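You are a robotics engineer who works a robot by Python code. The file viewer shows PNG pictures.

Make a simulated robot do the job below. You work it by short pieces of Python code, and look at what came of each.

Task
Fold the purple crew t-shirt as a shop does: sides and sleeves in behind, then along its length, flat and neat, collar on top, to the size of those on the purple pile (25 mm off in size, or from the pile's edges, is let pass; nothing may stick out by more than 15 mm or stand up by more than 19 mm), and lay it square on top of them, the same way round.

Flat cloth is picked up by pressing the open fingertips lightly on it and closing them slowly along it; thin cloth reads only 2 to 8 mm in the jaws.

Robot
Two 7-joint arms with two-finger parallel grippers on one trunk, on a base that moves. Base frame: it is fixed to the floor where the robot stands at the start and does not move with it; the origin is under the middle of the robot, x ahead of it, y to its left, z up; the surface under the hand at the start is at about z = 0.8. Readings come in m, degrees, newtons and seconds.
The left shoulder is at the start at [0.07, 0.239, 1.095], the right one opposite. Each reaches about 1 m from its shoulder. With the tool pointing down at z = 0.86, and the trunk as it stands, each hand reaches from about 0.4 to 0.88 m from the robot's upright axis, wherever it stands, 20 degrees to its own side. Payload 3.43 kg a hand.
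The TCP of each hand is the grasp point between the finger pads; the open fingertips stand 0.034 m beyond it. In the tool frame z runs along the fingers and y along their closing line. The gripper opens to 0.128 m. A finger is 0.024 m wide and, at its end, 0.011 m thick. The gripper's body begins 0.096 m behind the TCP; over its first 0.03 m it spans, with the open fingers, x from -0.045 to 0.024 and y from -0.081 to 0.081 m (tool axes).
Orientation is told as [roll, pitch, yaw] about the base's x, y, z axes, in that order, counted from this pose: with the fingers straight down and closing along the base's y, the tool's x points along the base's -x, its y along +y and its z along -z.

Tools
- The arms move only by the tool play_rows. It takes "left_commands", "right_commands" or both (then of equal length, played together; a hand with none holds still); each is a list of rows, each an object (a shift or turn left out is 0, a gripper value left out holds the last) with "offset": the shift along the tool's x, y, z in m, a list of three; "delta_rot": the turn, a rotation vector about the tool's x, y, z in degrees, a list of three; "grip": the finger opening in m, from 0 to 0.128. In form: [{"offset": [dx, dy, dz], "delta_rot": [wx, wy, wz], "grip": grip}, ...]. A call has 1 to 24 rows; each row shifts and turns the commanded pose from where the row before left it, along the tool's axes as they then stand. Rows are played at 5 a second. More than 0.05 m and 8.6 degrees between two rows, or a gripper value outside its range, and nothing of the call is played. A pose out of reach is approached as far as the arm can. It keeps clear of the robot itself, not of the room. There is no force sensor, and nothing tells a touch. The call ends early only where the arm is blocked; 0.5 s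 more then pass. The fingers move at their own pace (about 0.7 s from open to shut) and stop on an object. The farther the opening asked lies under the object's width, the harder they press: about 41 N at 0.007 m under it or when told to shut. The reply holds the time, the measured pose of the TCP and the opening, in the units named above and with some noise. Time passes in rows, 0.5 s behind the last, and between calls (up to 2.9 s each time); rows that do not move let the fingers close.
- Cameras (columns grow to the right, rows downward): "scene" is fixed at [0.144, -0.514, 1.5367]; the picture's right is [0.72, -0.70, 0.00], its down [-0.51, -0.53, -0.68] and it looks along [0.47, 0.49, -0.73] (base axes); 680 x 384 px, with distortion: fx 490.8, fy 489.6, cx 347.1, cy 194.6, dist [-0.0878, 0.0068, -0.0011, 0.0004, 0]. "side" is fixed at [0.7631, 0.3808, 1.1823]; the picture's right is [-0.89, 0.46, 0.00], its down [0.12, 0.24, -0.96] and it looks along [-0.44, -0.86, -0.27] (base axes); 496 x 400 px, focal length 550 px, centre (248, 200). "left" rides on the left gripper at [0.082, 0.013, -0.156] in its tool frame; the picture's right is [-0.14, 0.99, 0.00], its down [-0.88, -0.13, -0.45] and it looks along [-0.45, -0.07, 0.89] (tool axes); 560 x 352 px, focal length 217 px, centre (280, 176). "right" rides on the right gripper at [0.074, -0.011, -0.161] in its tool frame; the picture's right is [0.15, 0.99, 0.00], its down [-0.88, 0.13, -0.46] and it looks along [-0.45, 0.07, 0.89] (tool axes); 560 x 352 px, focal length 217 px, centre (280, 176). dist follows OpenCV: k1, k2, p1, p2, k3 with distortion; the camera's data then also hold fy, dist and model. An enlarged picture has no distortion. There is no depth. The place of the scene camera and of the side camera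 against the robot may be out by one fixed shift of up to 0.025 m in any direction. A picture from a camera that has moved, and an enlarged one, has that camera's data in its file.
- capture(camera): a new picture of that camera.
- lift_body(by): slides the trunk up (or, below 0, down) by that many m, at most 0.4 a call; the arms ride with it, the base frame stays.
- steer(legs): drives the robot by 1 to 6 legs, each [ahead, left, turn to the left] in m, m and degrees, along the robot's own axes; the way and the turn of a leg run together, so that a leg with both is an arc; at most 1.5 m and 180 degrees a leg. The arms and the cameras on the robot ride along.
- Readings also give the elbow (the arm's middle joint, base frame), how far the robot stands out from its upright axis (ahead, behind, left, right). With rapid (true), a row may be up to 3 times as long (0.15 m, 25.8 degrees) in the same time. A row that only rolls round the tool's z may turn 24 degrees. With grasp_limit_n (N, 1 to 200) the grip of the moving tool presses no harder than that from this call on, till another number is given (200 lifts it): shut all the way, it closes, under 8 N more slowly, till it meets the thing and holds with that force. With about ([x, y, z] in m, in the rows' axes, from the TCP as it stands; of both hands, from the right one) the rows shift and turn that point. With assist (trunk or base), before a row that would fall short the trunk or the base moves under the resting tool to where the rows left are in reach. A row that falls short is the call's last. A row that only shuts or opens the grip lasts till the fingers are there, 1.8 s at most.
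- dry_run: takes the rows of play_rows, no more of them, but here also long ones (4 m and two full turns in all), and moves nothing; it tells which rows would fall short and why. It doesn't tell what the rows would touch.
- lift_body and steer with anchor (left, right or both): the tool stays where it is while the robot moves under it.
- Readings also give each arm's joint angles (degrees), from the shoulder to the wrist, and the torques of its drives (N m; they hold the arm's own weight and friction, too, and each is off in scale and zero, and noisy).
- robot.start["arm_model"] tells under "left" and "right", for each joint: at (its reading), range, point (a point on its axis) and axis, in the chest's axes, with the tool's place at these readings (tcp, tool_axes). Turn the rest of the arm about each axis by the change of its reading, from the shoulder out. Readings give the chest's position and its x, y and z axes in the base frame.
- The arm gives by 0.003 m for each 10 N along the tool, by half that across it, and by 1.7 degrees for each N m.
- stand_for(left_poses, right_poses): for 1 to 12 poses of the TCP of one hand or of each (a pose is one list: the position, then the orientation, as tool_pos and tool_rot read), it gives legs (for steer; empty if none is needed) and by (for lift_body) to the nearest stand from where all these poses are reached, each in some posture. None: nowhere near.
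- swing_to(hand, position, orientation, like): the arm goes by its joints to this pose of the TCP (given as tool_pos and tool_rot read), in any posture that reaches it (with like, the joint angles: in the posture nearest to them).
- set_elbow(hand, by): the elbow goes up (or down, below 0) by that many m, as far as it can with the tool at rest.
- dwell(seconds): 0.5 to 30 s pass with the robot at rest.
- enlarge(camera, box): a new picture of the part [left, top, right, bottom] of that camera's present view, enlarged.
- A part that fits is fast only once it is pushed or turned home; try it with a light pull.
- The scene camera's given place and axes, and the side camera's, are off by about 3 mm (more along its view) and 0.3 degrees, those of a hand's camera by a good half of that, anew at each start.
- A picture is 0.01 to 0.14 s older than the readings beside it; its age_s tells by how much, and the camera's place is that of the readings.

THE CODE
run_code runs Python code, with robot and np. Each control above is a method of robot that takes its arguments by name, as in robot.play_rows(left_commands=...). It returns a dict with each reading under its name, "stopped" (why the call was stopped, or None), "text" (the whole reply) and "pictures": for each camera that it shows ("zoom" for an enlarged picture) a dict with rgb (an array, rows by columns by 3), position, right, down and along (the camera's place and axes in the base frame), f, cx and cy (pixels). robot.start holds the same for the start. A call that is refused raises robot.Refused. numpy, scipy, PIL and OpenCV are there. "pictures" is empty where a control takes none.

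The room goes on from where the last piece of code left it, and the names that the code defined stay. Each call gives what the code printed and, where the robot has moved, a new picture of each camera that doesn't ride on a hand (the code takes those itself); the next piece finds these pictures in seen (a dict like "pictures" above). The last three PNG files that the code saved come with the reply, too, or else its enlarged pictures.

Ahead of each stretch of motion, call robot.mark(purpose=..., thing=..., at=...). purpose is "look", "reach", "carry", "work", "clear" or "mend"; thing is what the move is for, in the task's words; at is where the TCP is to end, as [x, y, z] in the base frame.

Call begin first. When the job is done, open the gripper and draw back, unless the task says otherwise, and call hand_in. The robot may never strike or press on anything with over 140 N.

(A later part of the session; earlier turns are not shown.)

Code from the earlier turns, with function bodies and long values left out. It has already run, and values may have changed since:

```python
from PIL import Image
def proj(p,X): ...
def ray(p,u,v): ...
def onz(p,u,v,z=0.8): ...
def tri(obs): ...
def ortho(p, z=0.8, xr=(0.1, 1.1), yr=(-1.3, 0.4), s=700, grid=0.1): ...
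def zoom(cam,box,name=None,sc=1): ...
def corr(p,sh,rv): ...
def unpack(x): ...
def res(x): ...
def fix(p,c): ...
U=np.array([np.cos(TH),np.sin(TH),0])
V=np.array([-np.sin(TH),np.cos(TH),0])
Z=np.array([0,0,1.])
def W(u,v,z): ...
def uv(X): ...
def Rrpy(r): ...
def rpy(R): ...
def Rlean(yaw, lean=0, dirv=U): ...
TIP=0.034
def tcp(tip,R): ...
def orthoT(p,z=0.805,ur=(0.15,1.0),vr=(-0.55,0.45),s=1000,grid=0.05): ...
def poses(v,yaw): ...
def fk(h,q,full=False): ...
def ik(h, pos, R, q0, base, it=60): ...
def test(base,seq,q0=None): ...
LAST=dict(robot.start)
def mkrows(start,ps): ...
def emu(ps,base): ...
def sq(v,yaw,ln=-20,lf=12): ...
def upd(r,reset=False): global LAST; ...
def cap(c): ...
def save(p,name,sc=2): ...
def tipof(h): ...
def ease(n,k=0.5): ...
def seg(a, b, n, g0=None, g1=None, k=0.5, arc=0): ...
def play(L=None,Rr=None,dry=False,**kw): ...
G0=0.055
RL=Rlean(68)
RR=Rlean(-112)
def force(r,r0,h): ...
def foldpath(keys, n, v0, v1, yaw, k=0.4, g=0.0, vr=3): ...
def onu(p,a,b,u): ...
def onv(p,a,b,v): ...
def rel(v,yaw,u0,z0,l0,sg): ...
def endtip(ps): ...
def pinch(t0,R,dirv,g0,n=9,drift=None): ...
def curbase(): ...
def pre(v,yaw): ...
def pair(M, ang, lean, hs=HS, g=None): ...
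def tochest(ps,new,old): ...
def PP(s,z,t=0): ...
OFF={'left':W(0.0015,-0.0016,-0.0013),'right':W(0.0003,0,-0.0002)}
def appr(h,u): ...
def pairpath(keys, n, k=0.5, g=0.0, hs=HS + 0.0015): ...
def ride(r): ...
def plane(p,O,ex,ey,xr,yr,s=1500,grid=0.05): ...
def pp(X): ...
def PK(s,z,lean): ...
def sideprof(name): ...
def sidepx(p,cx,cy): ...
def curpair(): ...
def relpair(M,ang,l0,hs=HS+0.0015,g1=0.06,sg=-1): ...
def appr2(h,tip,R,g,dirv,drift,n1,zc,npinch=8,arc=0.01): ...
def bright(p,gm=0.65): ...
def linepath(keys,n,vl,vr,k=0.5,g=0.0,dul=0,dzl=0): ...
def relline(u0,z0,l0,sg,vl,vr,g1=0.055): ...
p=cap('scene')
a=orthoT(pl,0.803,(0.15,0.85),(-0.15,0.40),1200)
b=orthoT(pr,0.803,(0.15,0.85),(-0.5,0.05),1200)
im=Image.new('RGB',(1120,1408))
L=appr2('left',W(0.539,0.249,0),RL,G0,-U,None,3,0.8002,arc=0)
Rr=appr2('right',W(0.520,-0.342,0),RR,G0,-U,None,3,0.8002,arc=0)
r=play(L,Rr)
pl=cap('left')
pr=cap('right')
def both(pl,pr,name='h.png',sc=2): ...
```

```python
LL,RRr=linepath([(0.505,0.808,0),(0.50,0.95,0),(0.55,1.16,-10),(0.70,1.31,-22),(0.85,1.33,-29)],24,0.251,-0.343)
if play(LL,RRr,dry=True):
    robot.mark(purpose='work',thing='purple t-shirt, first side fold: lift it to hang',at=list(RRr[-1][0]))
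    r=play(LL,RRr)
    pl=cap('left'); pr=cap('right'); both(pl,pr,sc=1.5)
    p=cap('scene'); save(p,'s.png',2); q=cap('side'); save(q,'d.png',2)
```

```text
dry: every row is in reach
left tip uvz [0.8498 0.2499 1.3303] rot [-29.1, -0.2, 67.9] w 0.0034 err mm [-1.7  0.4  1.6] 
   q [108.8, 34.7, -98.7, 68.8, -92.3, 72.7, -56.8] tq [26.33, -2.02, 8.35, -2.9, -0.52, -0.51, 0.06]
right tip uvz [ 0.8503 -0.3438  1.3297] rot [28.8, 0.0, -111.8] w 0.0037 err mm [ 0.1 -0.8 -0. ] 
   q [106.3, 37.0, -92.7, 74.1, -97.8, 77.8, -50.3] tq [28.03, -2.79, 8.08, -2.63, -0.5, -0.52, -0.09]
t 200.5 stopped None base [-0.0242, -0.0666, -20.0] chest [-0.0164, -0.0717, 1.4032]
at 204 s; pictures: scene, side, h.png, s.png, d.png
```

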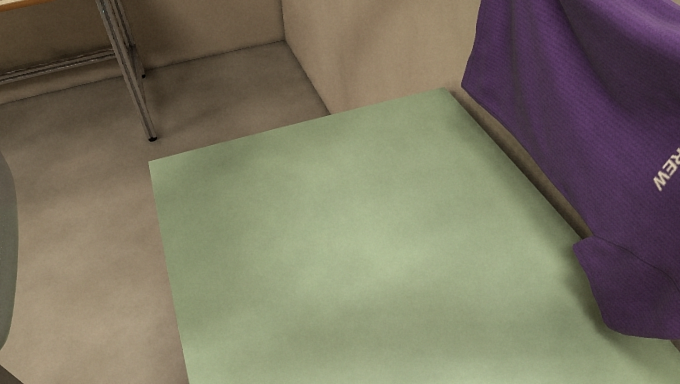

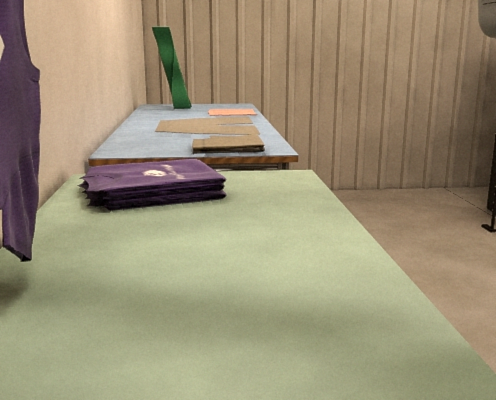

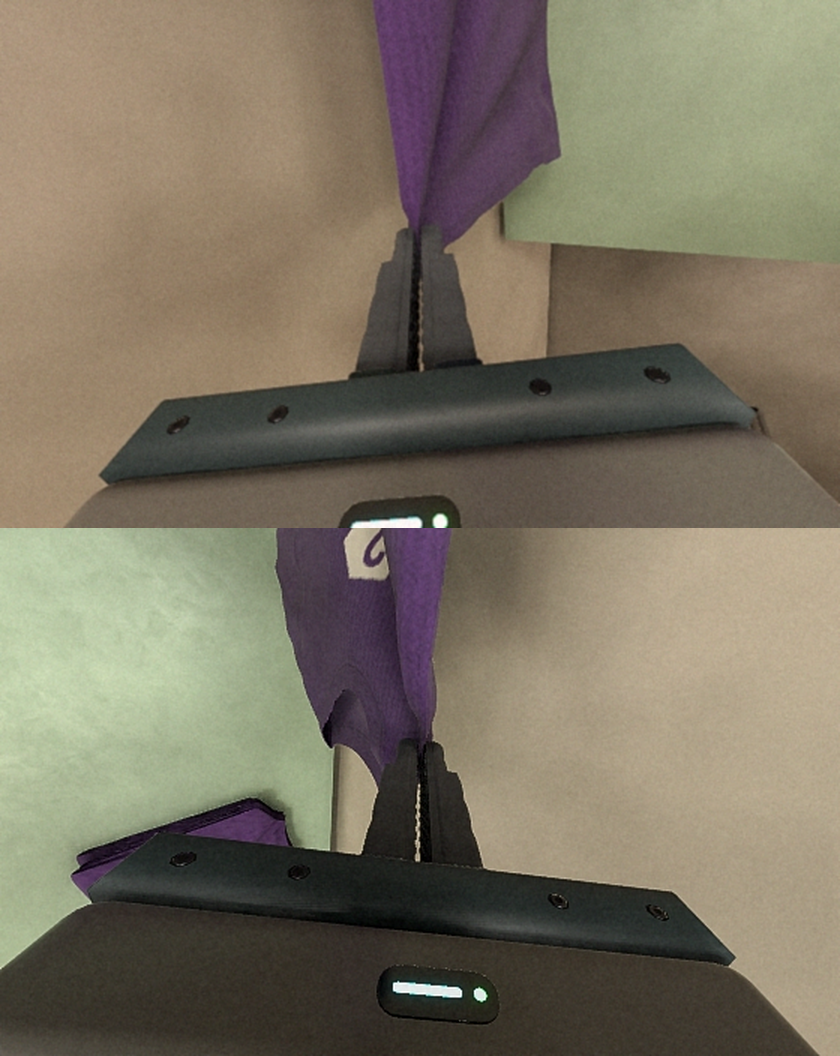

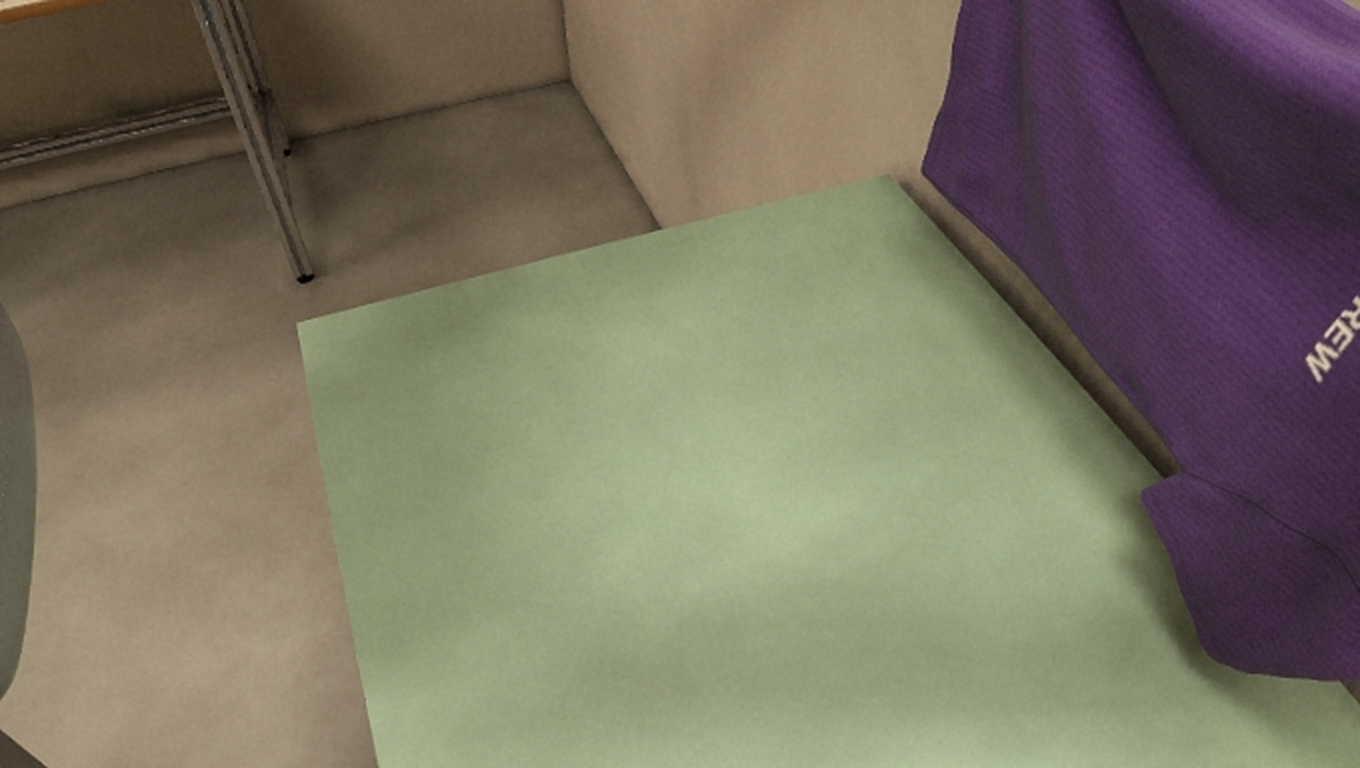

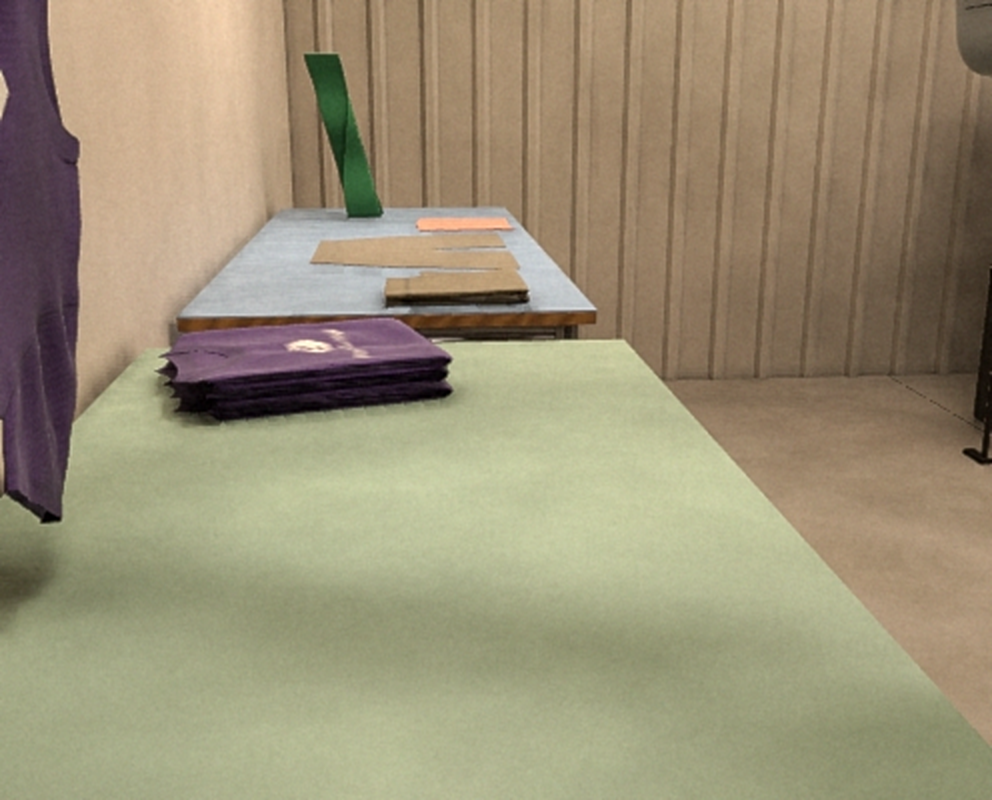

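```python
print('sleeve tip',tri([(p,1215/2,655/2),(q,52/2,521/2)]), uv(tri([(p,1215/2,655/2),(q,52/2,521/2)])[0]))
print('hem corner',tri([(p,922/2,172/2),(pl,560/1.5,157/1.5)]), uv(tri([(p,922/2,172/2),(pl,560/1.5,157/1.5)])[0]))
for nm,(a,b) in dict(hem=(922,172),armpit=(1178,476),sl=(1143,493),tip=(1215,655),mid=(1050,310)).items(): print(nm,onu(p,a/2,b/2,0.855))
im=plane(p,W(0.855,0,0),-V,Z,(-0.35,0.45),(0.78,1.4),s=1200); im.save('pl.png')
zl=zoom('left',[200,0,420,200],'zl.png'); zr=zoom('right',[160,0,380,200],'zr.png')
```

```text
sleeve tip (array([ 0.69509122, -0.5291737 ,  0.8421632 ]), [array([ 2.1, -1.6]), array([2.2, 1.3])]) [ 0.84270931 -0.23025556  0.8421632 ]
hem corner (array([ 0.8643429 , -0.06231266,  0.98481883]), [array([-3.8, -0.7]), array([-2.9, -2.1])]) [0.82474751 0.26601326 0.98481883]
hem [0.855      0.29312174 0.95822403]
armpit [ 0.855      -0.11552842  0.93050033]
sl [ 0.855      -0.09579825  0.88364669]
tip [ 0.855      -0.22504445  0.81888199]
mid [0.855      0.06980001 0.95370527]
at 204 s; pictures: pl.png, zl.png, zr.png
```

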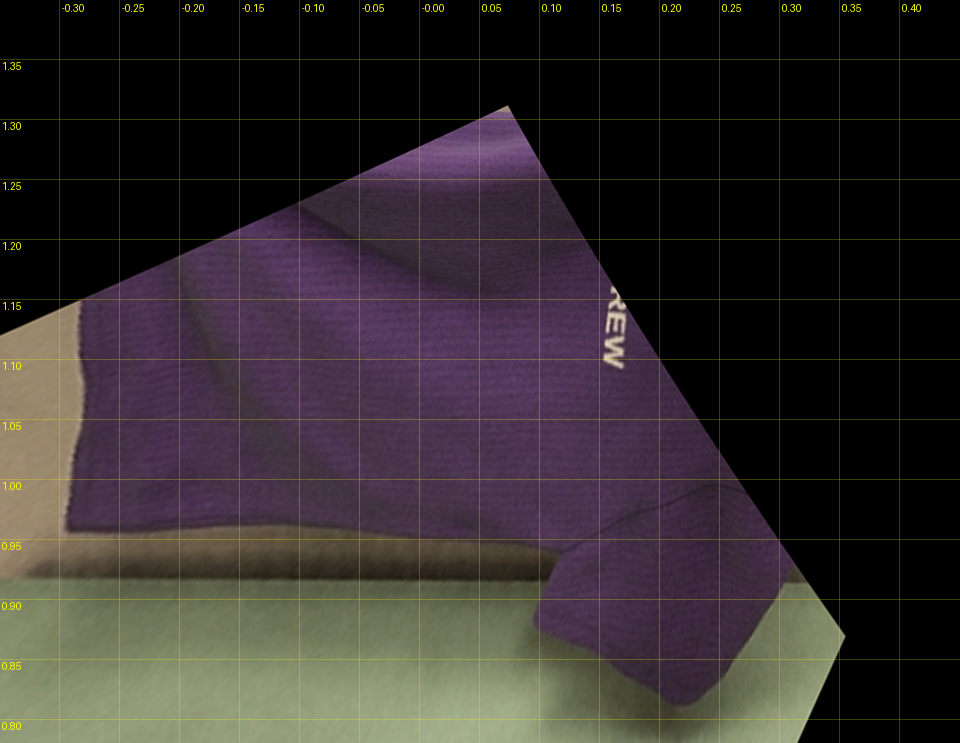

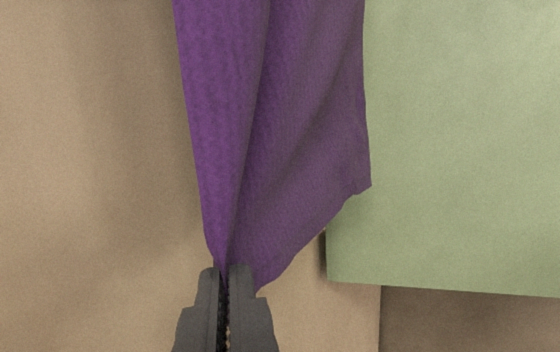

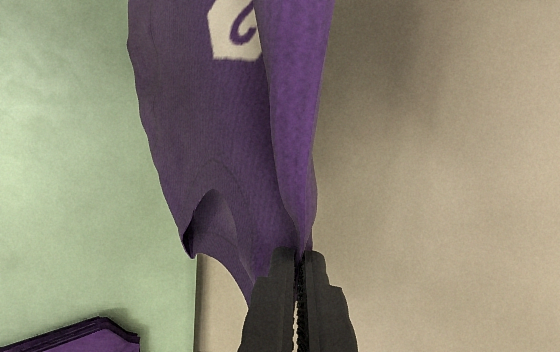

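```python
keys=[(0.85,1.33,-29),(0.84,1.298,-29),(0.785,1.256,-28),(0.69,1.188,-25),(0.575,1.112,-20),(0.455,0.985,-14),(0.36,0.882,-9),(0.298,0.816,-6)]
LL,RRr=linepath(keys,24,0.258,-0.345,k=0.35)
print([np.round(uv(x[0]+TIP*x[1][:,2]-OFF['right'])[[0,2]],3).tolist() for x in RRr])
if play(LL,RRr,dry=True):
    robot.mark(purpose='work',thing='purple t-shirt, first side fold: lay it face down',at=list(RRr[-1][0]))
    r=play(LL,RRr)
    pl=cap('left'); pr=cap('right'); both(pl,pr,sc=1.5)
    p=cap('scene'); orthoT(p,0.803,(0.15,0.95),(-0.35,0.40),1100).save('s.png'); q=cap('side'); save(q,'d.png',2)
```

```text
[[0.844, 1.308], [0.833, 1.289], [0.811, 1.273], [0.785, 1.256], [0.761, 1.238], [0.734, 1.219], [0.707, 1.199], [0.678, 1.18], [0.647, 1.161], [0.616, 1.141], [0.585, 1.12], [0.557, 1.096], [0.531, 1.07], [0.506, 1.043], [0.482, 1.015], [0.458, 0.988], [0.434, 0.962], [0.411, 0.937], [0.389, 0.913], [0.368, 0.891], [0.348, 0.869], [0.33, 0.85], [0.313, 0.832], [0.298, 0.816]]
dry: every row is in reach
left tip uvz [0.2987 0.258  0.8158] rot [-6.5, -0.1, 68.0] w 0.0034 err mm [-1.1  1.5  1.1] 
   q [57.0, 62.1, -120.7, 131.0, -154.9, 62.1, 0.7] tq [9.15, 8.71, 2.63, 4.88, -0.05, -0.07, 0.05]
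right tip uvz [ 0.2991 -0.3447  0.8153] rot [6.3, 0.0, -112.1] w 0.0036 err mm [ 0.6  0.3 -0.5] 
   q [52.5, 57.0, -118.5, 133.8, -157.6, 69.4, 9.7] tq [10.77, 8.4, 2.8, 5.13, 0.07, 0.01, -0.07]
t 208.9 stopped None base [-0.0242, -0.0667, -20.0] chest [-0.0195, -0.0703, 1.4034]
at 209 s; pictures: scene, side, h.png, s.png, d.png
```

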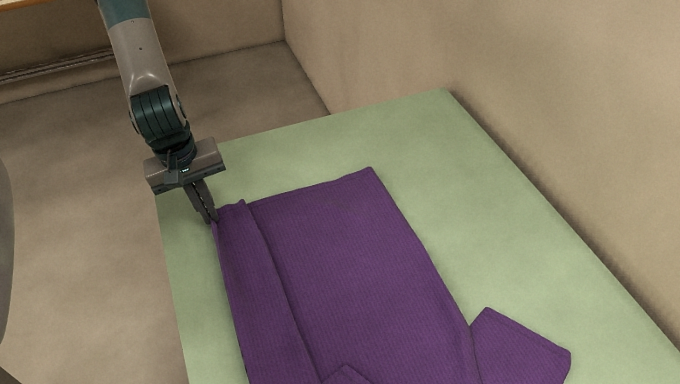

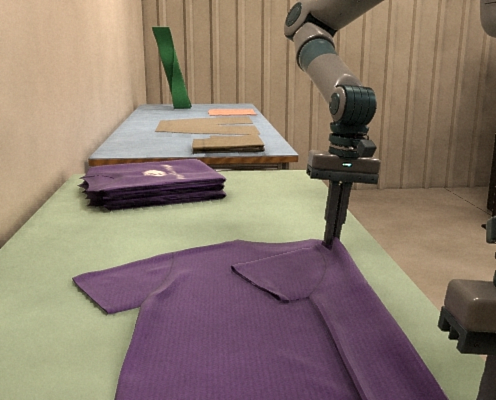

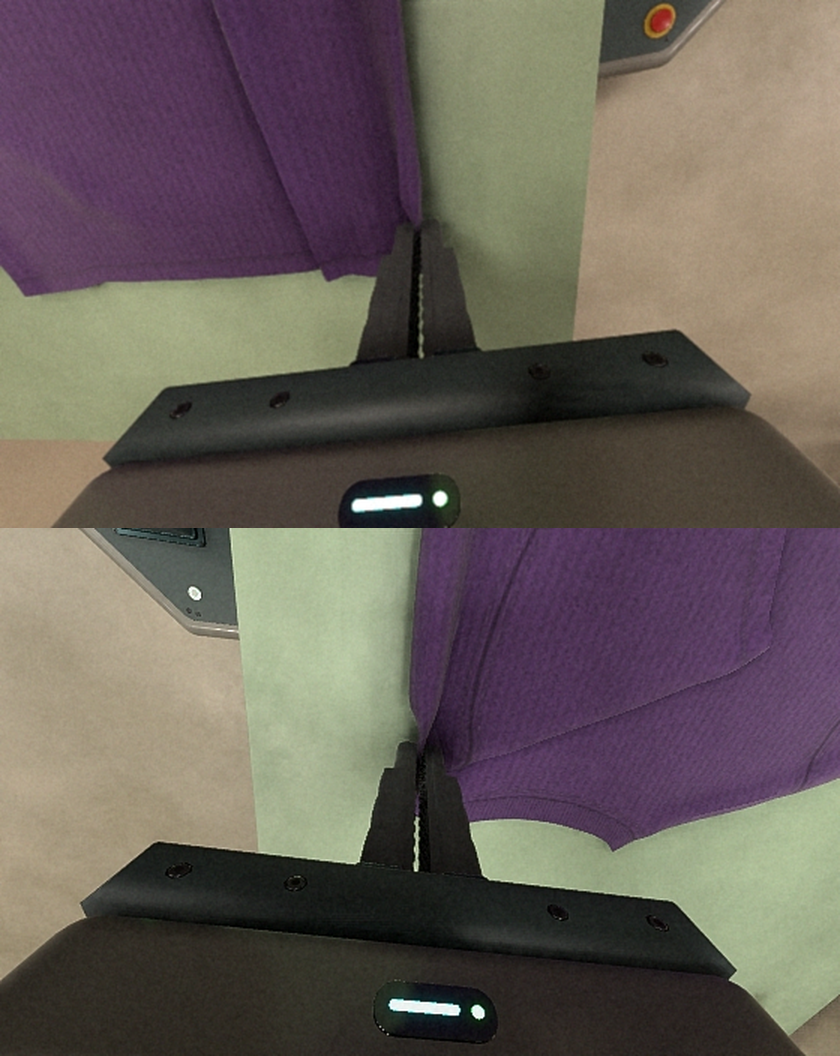

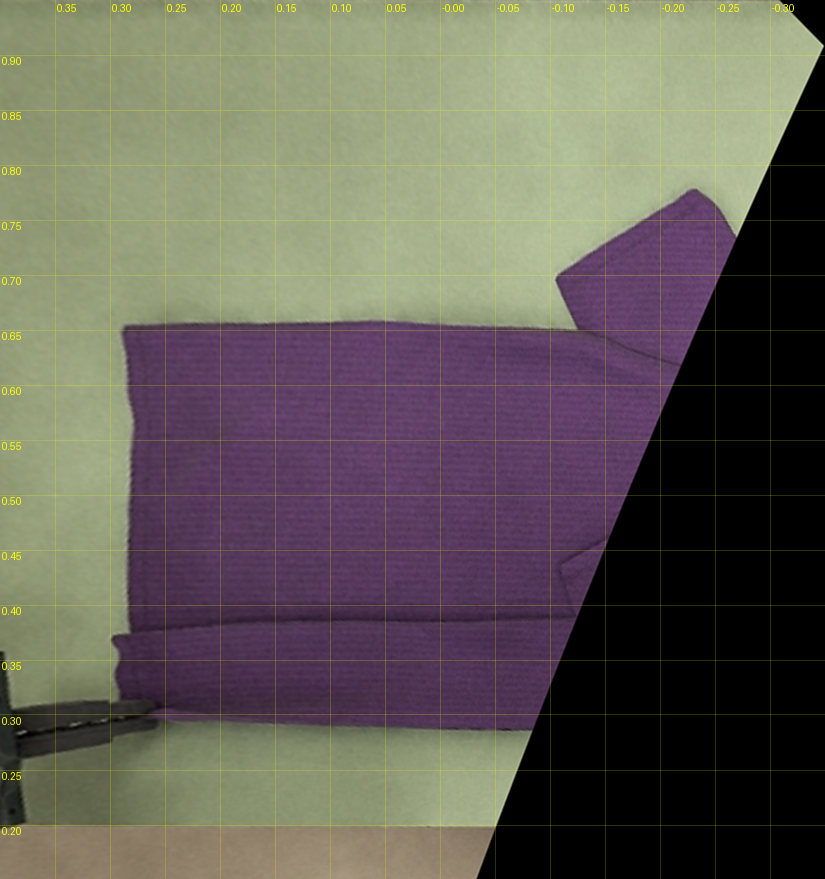

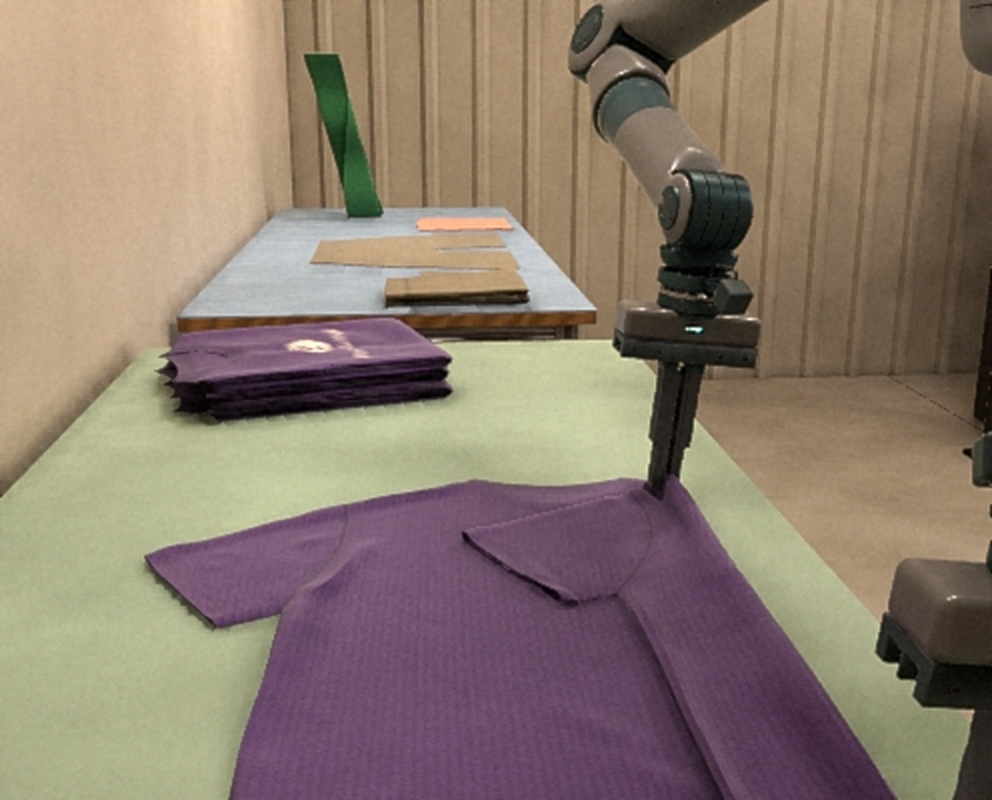

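```python
L0,R0=relline(0.298,0.816,-6,-1,0.258,-0.345,g1=0.05)
cb=curbase(); print(cb)
for cz in(1.403,1.34,1.30,1.26):
    L1=seg(endtip(L0),(W(0.622,0.26,0.86)+OFF['left'],RL),12,0.05,0.05,arc=0.03); R1=seg(endtip(R0),(W(0.742,-0.228,0.86)+OFF['right'],RR),12,0.05,0.05,arc=0.03)
    L1+=seg(endtip(L1),(W(0.622,0.26,0.80),RL),2); R1+=seg(endtip(R1),(W(0.742,-0.228,0.80),RR),2)
    new=(cb[0],cb[1],cb[2],cz); print(cz)
    play(tochest(L0+L1,new,cb),tochest(R0+R1,new,cb),dry=True)
```

```text
(-0.0195, -0.0703, -20.0, 1.4034)
1.403
dry: every row is in reach
1.34
dry: left hand would fall short: row 5, 6 (row 5: joint 4 at its end (1 is at the shoulder); short by 0.029 m and 0.0 degrees; another posture of the arm reaches the last pose; with assist the robot looks for a place from which the rows are in reach)
right hand would fall short: row 3, 4, 5, 6, 7 (row 3: joint 4 at its end (1 is at the shoulder); short by 0.014 m and 2.0 degrees; another posture of the arm reaches the last pose; with assist the robot looks for a place from which the rows are in reach)
1.3
dry: left hand would fall short: row 1, 2, 3, 4, 5, 6, 7 (row 1: joint 4 at its end (1 is at the shoulder); short by 0.011 m and 0.0 degrees; another posture of the arm reaches the last pose; with assist the robot looks for a place from which the rows are in reach)
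right hand would fall short: row 1, 2, 3, 4, 5, 6, 7, 8 (row 1: joint 4 at its end (1 is at the shoulder); short by 0.036 m and 0.0 degrees; another posture of the arm reaches the last pose; with assist the robot looks for a place from which the rows are in reach)
1.26
dry: left hand would fall short: row 1, 2, 3, 4, 5, 6, 7, 8 (row 1: joint 4 at its end (1 is at the shoulder); short by 0.049 m and 0.0 degrees; another posture of the arm reaches the last pose; with assist the robot looks for a place from which the rows are in reach)
right hand would fall short: row 1, 2, 3, 4, 5, 6, 7, 8, 9 (row 1: joint 4 at its end (1 is at the shoulder); short by 0.074 m and 0.0 degrees; another posture of the arm reaches the last pose; with assist the robot looks for a place from which the rows are in reach)
at 209 s; pictures: scene, side
```

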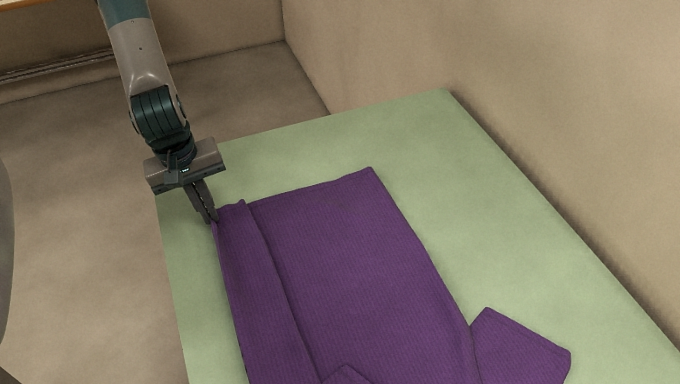

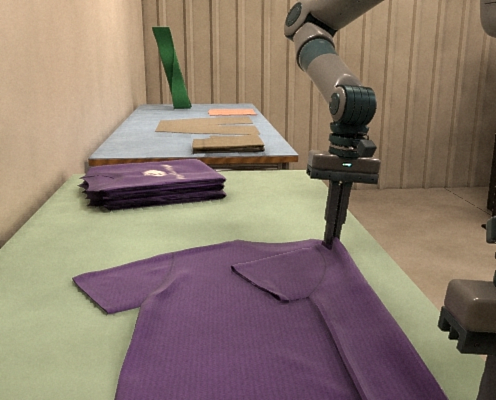

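```python
robot.mark(purpose='clear',thing='purple t-shirt, first side fold',at=list(R0[-1][0]))
play(L0,R0)
L1=seg(endtip(L0),(W(0.615,0.26,0.865)+OFF['left'],RL),13,0.05,0.05,k=0.35,arc=0.03); R1=seg(endtip(R0),(W(0.735,-0.228,0.865)+OFF['right'],RR),13,0.05,0.05,k=0.35,arc=0.03)
robot.mark(purpose='reach',thing='purple t-shirt, far hem corner and sleeve tip',at=list(R1[-1][0]))
r=play(L1,R1)
pl=cap('left'); pr=cap('right')
a=orthoT(pl,0.803,(0.2,0.85),(0.05,0.40),1300); b=orthoT(pr,0.803,(0.2,0.85),(-0.45,-0.02),1300)
im=Image.new('RGB',(a.width+b.width,a.height)); im.paste(a,(0,0)); im.paste(b,(a.width,0)); im.save('o.png')
p=cap('scene'); orthoT(p,0.803,(0.2,0.85),(-0.3,0.40),1300).save('s.png'); q=cap('side'); save(q,'d.png',2)
```

```text
Traceback (most recent call last):
  File "code68", line 2, in <module>
    play(L0,R0)
    ~~~~^^^^^^^
  File "code13", line 21, in play
    upd(r);
    ~~~^^^
  File "code11", line 6, in upd
    p=np.array(r[h+'_tool_pos']);R=Rrpy(r[h+'_tool_rot'])
                                   ~~~~^^^^^^^^^^^^^^^^^^
  File "code8", line 7, in Rrpy
    def Rrpy(r): return Rot.from_euler('xyz',r,degrees=True).as_matrix()@R0
                        ~~~~~~~~~~~~~~~~~~~~~~~~~~~~~~~~~~~~~~~~~~~~~~~~^~~
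ValueError: setting an array element with a sequence. The requested array has an inhomogeneous shape after 2 dimensions. The detected shape was (5, 3) + inhomogeneous part.
at 211 s; pictures: scene, side
```

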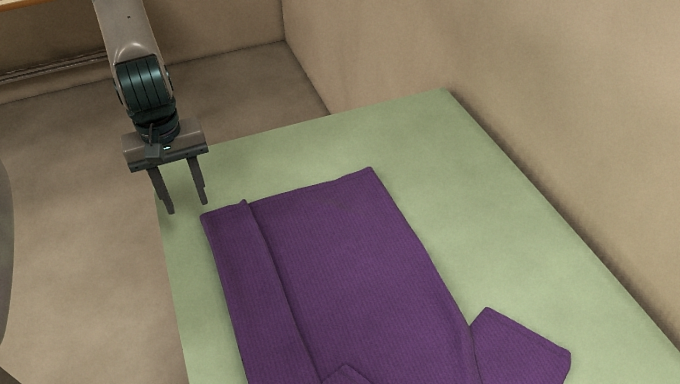

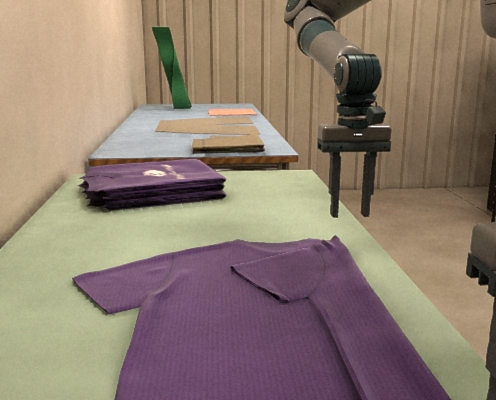

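```python
relL,relR=L0,R0
R0=np.diag([-1.,1,-1])
print(np.abs(Rrpy([0,0,68])-RL).max(), uv(tipof('left')-OFF['left']),uv(tipof('right')-OFF['right']))
pl=cap('left'); pr=cap('right')
def orth2(pl,pr,z,ur,vl,vr,s=1300,name='o.png'):
    a=orthoT(pl,z,ur,vl,s); b=orthoT(pr,z,ur,vr,s)
    im=Image.new('RGB',(a.width+b.width,a.height)); im.paste(a,(0,0)); im.paste(b,(a.width,0)); im.save(name)
orth2(pl,pr,0.806,(0.2,0.85),(0.05,0.40),(-0.45,-0.1))
p=cap('scene'); orthoT(p,0.804,(0.2,0.85),(-0.3,0.40),1300).save('s.png')
zoom('side',[200,210,400,340],'d.png',2)
```

```text
0.0 [0.264 0.258 0.871] [ 0.264 -0.345  0.871]
at 211 s; pictures: o.png, s.png, d.png
```

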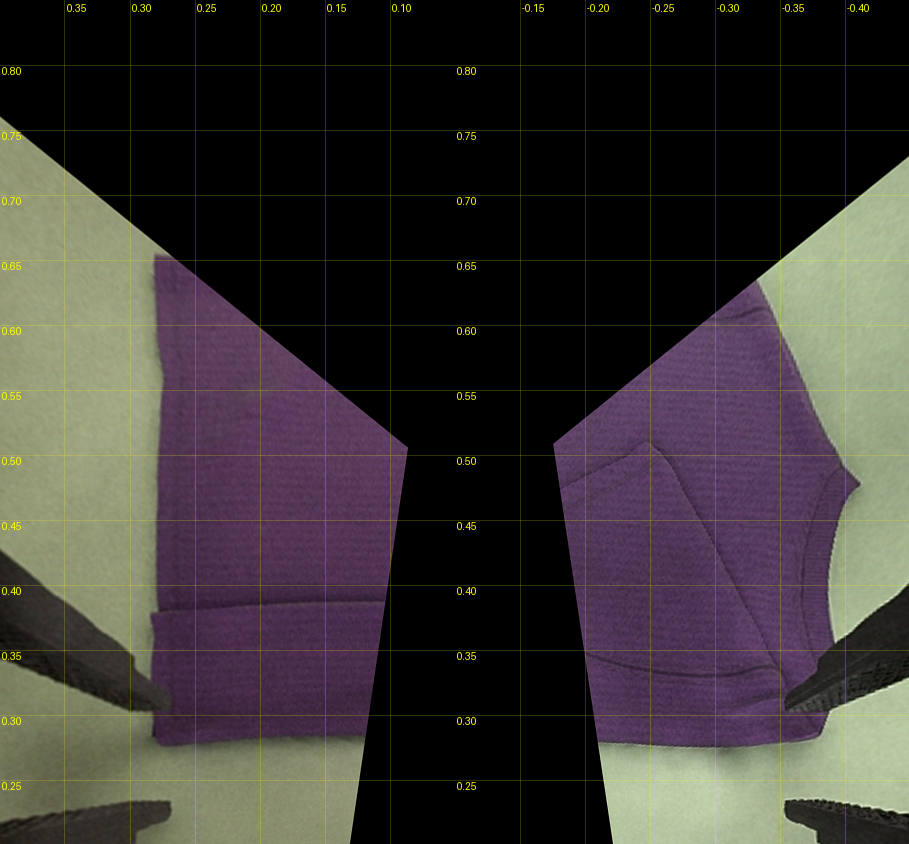

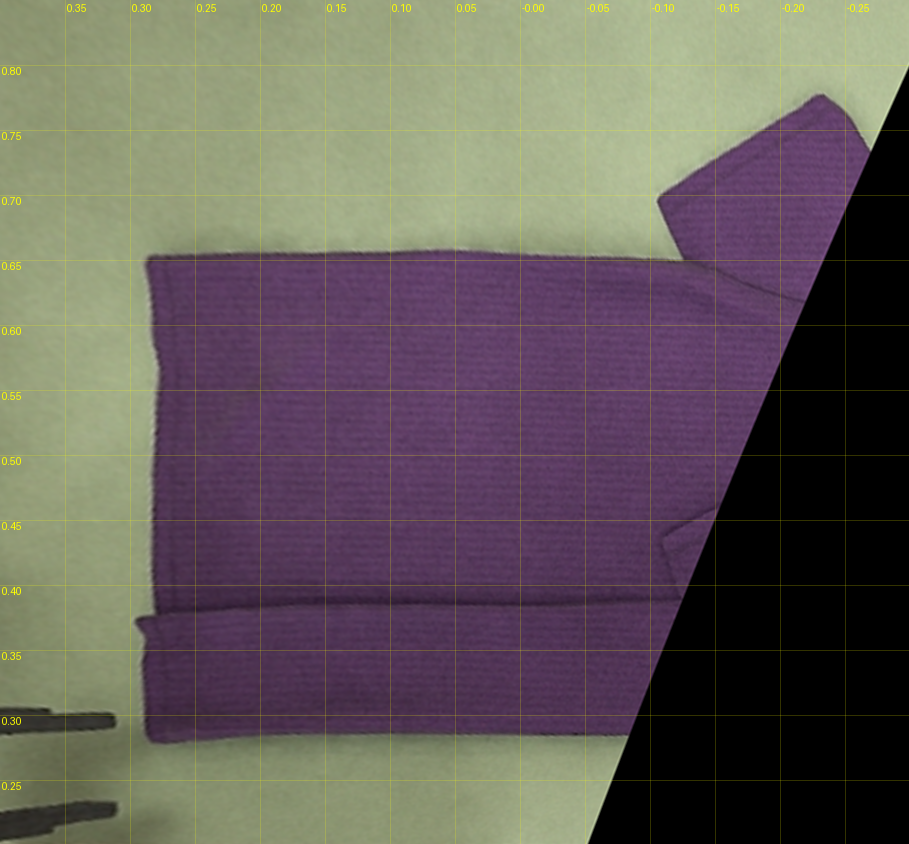

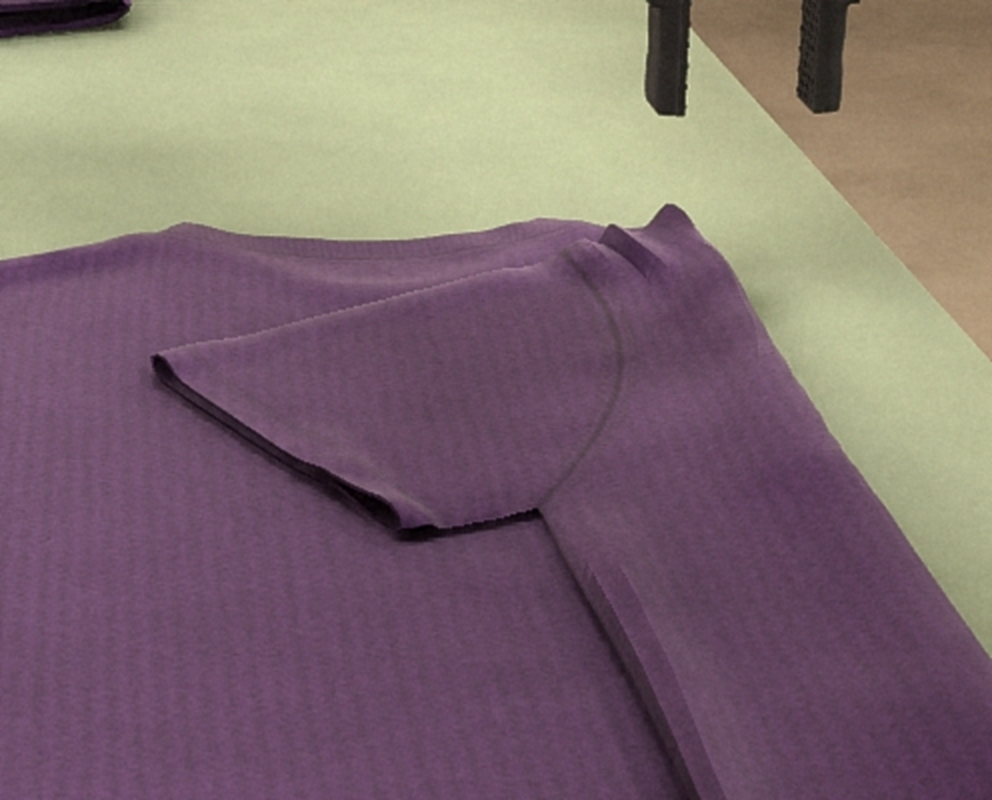

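```python
LAST['left_width']=LAST['right_width']=0.05
La=seg(endtip(relL),(W(0.617,0.26,0.86)+OFF['left'],RL),13,0.05,0.05,k=0.35,arc=0.02); Ra=seg(endtip(relR),(W(0.737,-0.229,0.86)+OFF['right'],RR),13,0.05,0.05,k=0.35,arc=0.02)
robot.mark(purpose='reach',thing='purple t-shirt, far hem corner and sleeve tip',at=list(Ra[-1][0]))
r=play(La,Ra)
pl=cap('left'); pr=cap('right')
orth2(pl,pr,0.803,(0.4,0.85),(0.1,0.35),(-0.42,-0.05),s=2000)
both(pl,pr,sc=1.5)
```

```text
left tip uvz [0.6173 0.2606 0.86  ] rot [0.0, 0.0, 68.0] w 0.0502 err mm [-1.2  2.2  1.3] 
   q [76.3, 41.4, -111.3, 84.2, -98.7, 59.0, -44.7] tq [23.26, 3.23, 6.84, 0.57, -0.07, -0.1, 0.02]
right tip uvz [ 0.7376 -0.2277  0.8597] rot [0.0, 0.1, -112.1] w 0.0496 err mm [ 0.3  1.2 -0.1] 
   q [72.5, 19.3, -102.0, 56.0, -94.5, 65.8, -48.5] tq [30.31, 1.19, 5.86, -0.43, -0.1, -0.07, -0.03]
t 214.0 stopped None base [-0.0242, -0.0666, -20.0] chest [-0.0158, -0.0708, 1.4026]
at 214 s; pictures: scene, side, o.png, h.png
```

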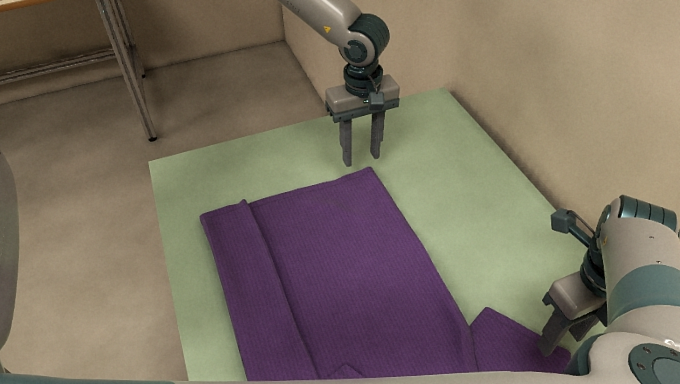

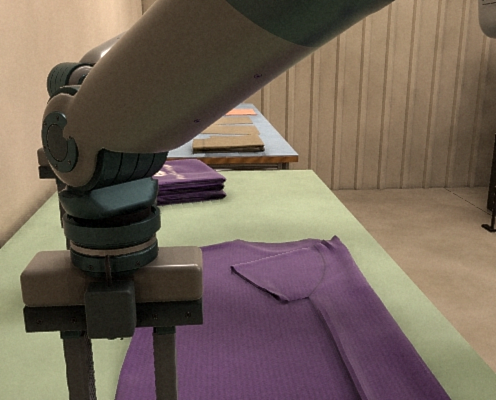

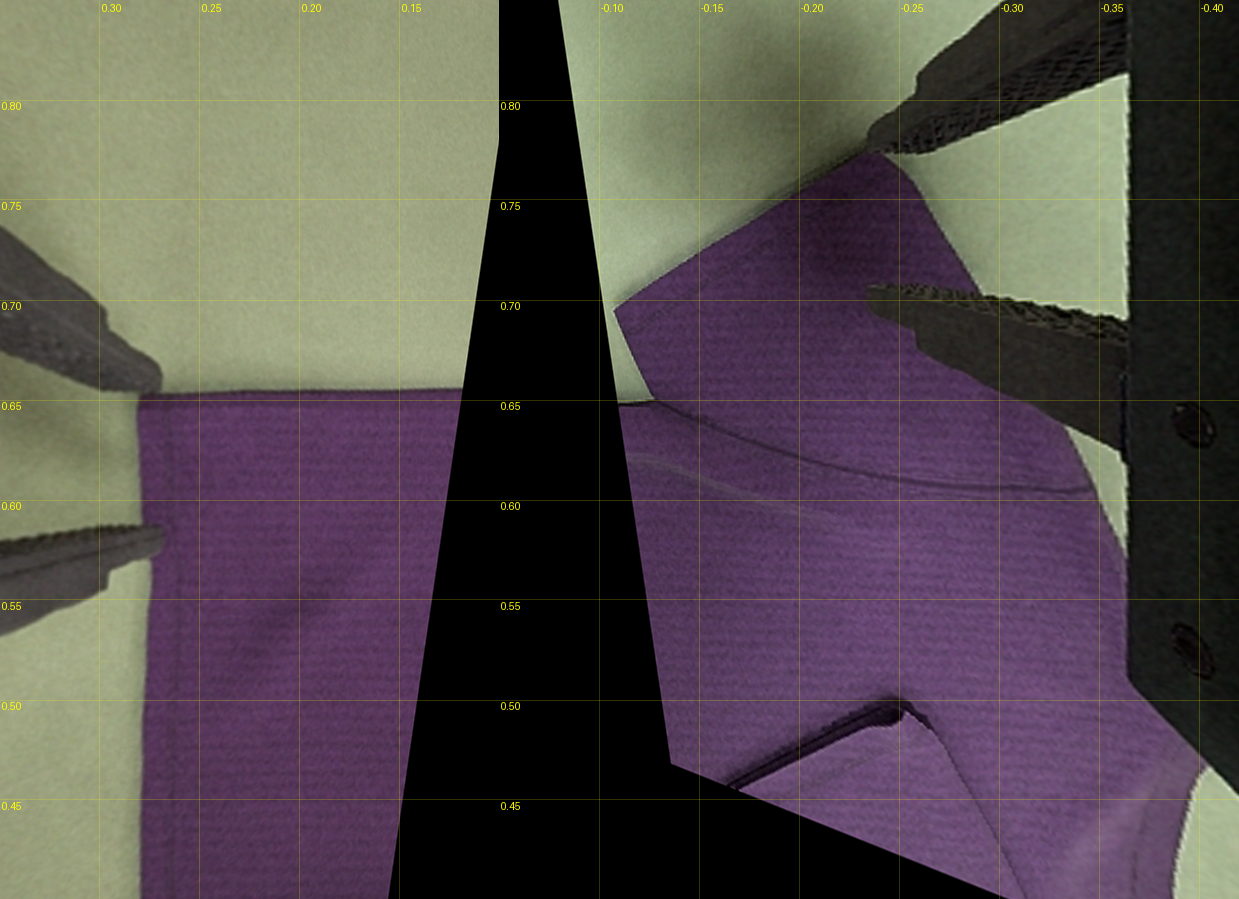

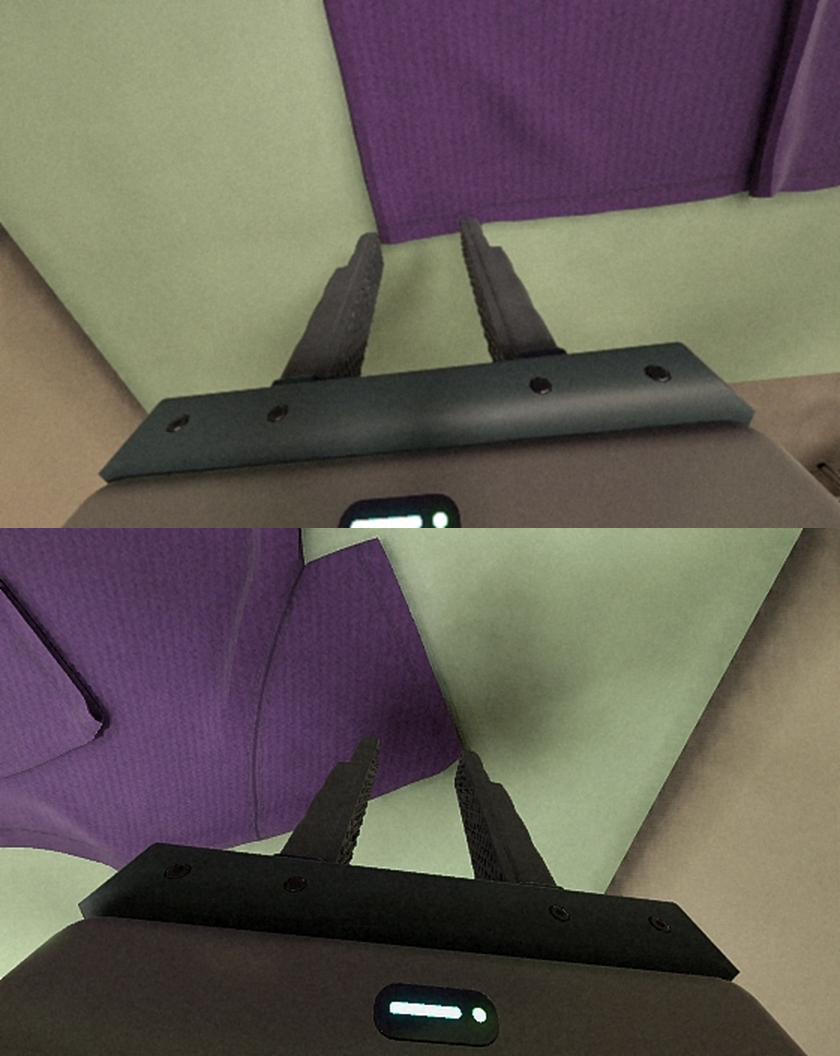

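```python
L=appr2('left',W(0.619,0.261,0),RL,0.05,-U,None,1,0.8002,arc=0)
Rr=appr2('right',W(0.738,-0.234,0),RR,0.05,-U,None,1,0.8000,arc=0)
if play(L,Rr,dry=True):
    robot.mark(purpose='reach',thing='purple t-shirt, far hem corner and sleeve tip',at=list(Rr[-1][0]))
    r=play(L,Rr)
    pl=cap('left'); pr=cap('right'); both(pl,pr,sc=1.5)
```

```text
dry: every row is in reach
left tip uvz [0.5984 0.2609 0.8028] rot [-0.3, 0.1, 68.2] w 0.0035 err mm [0.7 1.6 3.9] 
   q [70.6, 40.2, -111.7, 81.2, -102.3, 54.1, -43.7] tq [17.25, 4.4, 4.03, 0.01, -0.05, 0.07, -0.03]
right tip uvz [ 0.7176 -0.2324  0.8026] rot [0.3, 0.3, -111.9] w 0.0033 err mm [2.2 1.4 2.8] 
   q [67.6, 18.5, -102.8, 53.5, -96.5, 61.2, -49.1] tq [24.04, 1.93, 3.68, 0.23, 0.05, 0.15, 0.0]
t 217.5 stopped None base [-0.0242, -0.0667, -20.0] chest [-0.0175, -0.0706, 1.4027]
at 218 s; pictures: scene, side, h.png
```

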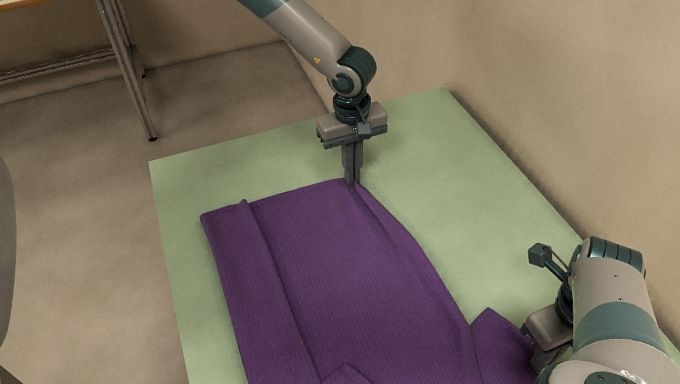

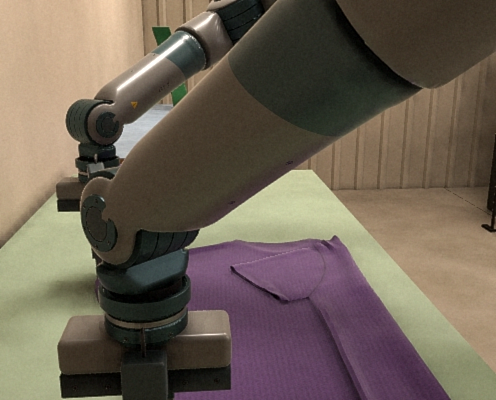

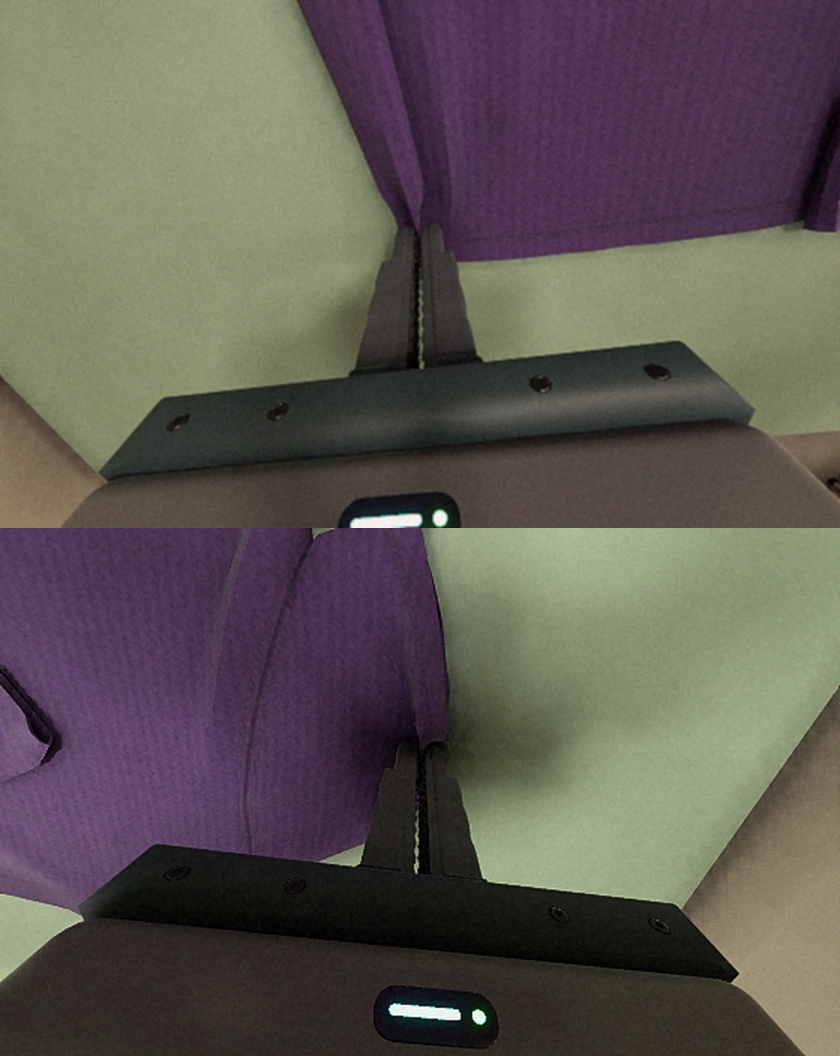

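```python
L=[];Rr=[]
for s in ease(16,0.35):
    s=min(1,s); th=np.pi*s
    ul=0.5565+0.0395*np.cos(th)-0.006*np.sin(th); zl=0.803+0.048*np.sin(th)+0.016*s
    ur=0.5545+0.1605*np.cos(th); zr=0.803+0.135*np.sin(th)+0.022*s
    L.append((tcp(W(ul,0.261+0.002*np.sin(th),zl),RL)+OFF['left'],RL,0)); Rr.append((tcp(W(ur,-0.234-0.002*np.sin(th),zr),RR)+OFF['right'],RR,0))
if play(L,Rr,dry=True):
    robot.mark(purpose='work',thing='purple t-shirt, second side fold',at=list(Rr[-1][0]))
    r=play(L,Rr)
    pl=cap('left'); pr=cap('right'); both(pl,pr,sc=1.5)
    p=cap('scene'); orthoT(p,0.806,(0.2,0.75),(-0.3,0.40),1300).save('s.png'); q=cap('side'); save(q,'d.png',2)
```

```text
dry: every row is in reach
left tip uvz [0.5171 0.2614 0.8186] rot [-0.1, 0.0, 68.2] w 0.0035 err mm [-1.5  2.   0.9] 
   q [72.3, 47.6, -115.7, 98.8, -111.6, 54.6, -30.7] tq [19.14, 4.17, 5.77, 1.21, -0.32, -0.07, 0.06]
right tip uvz [ 0.395  -0.2338  0.8244] rot [0.0, 0.2, -112.0] w 0.0033 err mm [ 0.7  0.  -0.4] 
   q [64.2, 38.5, -114.7, 121.0, -131.3, 68.9, 7.0] tq [18.46, 2.62, 5.53, 4.22, -0.15, -0.03, 0.02]
t 221.2 stopped None base [-0.0242, -0.0667, -20.0] chest [-0.0175, -0.0708, 1.4026]
at 221 s; pictures: scene, side, h.png, s.png, d.png
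```

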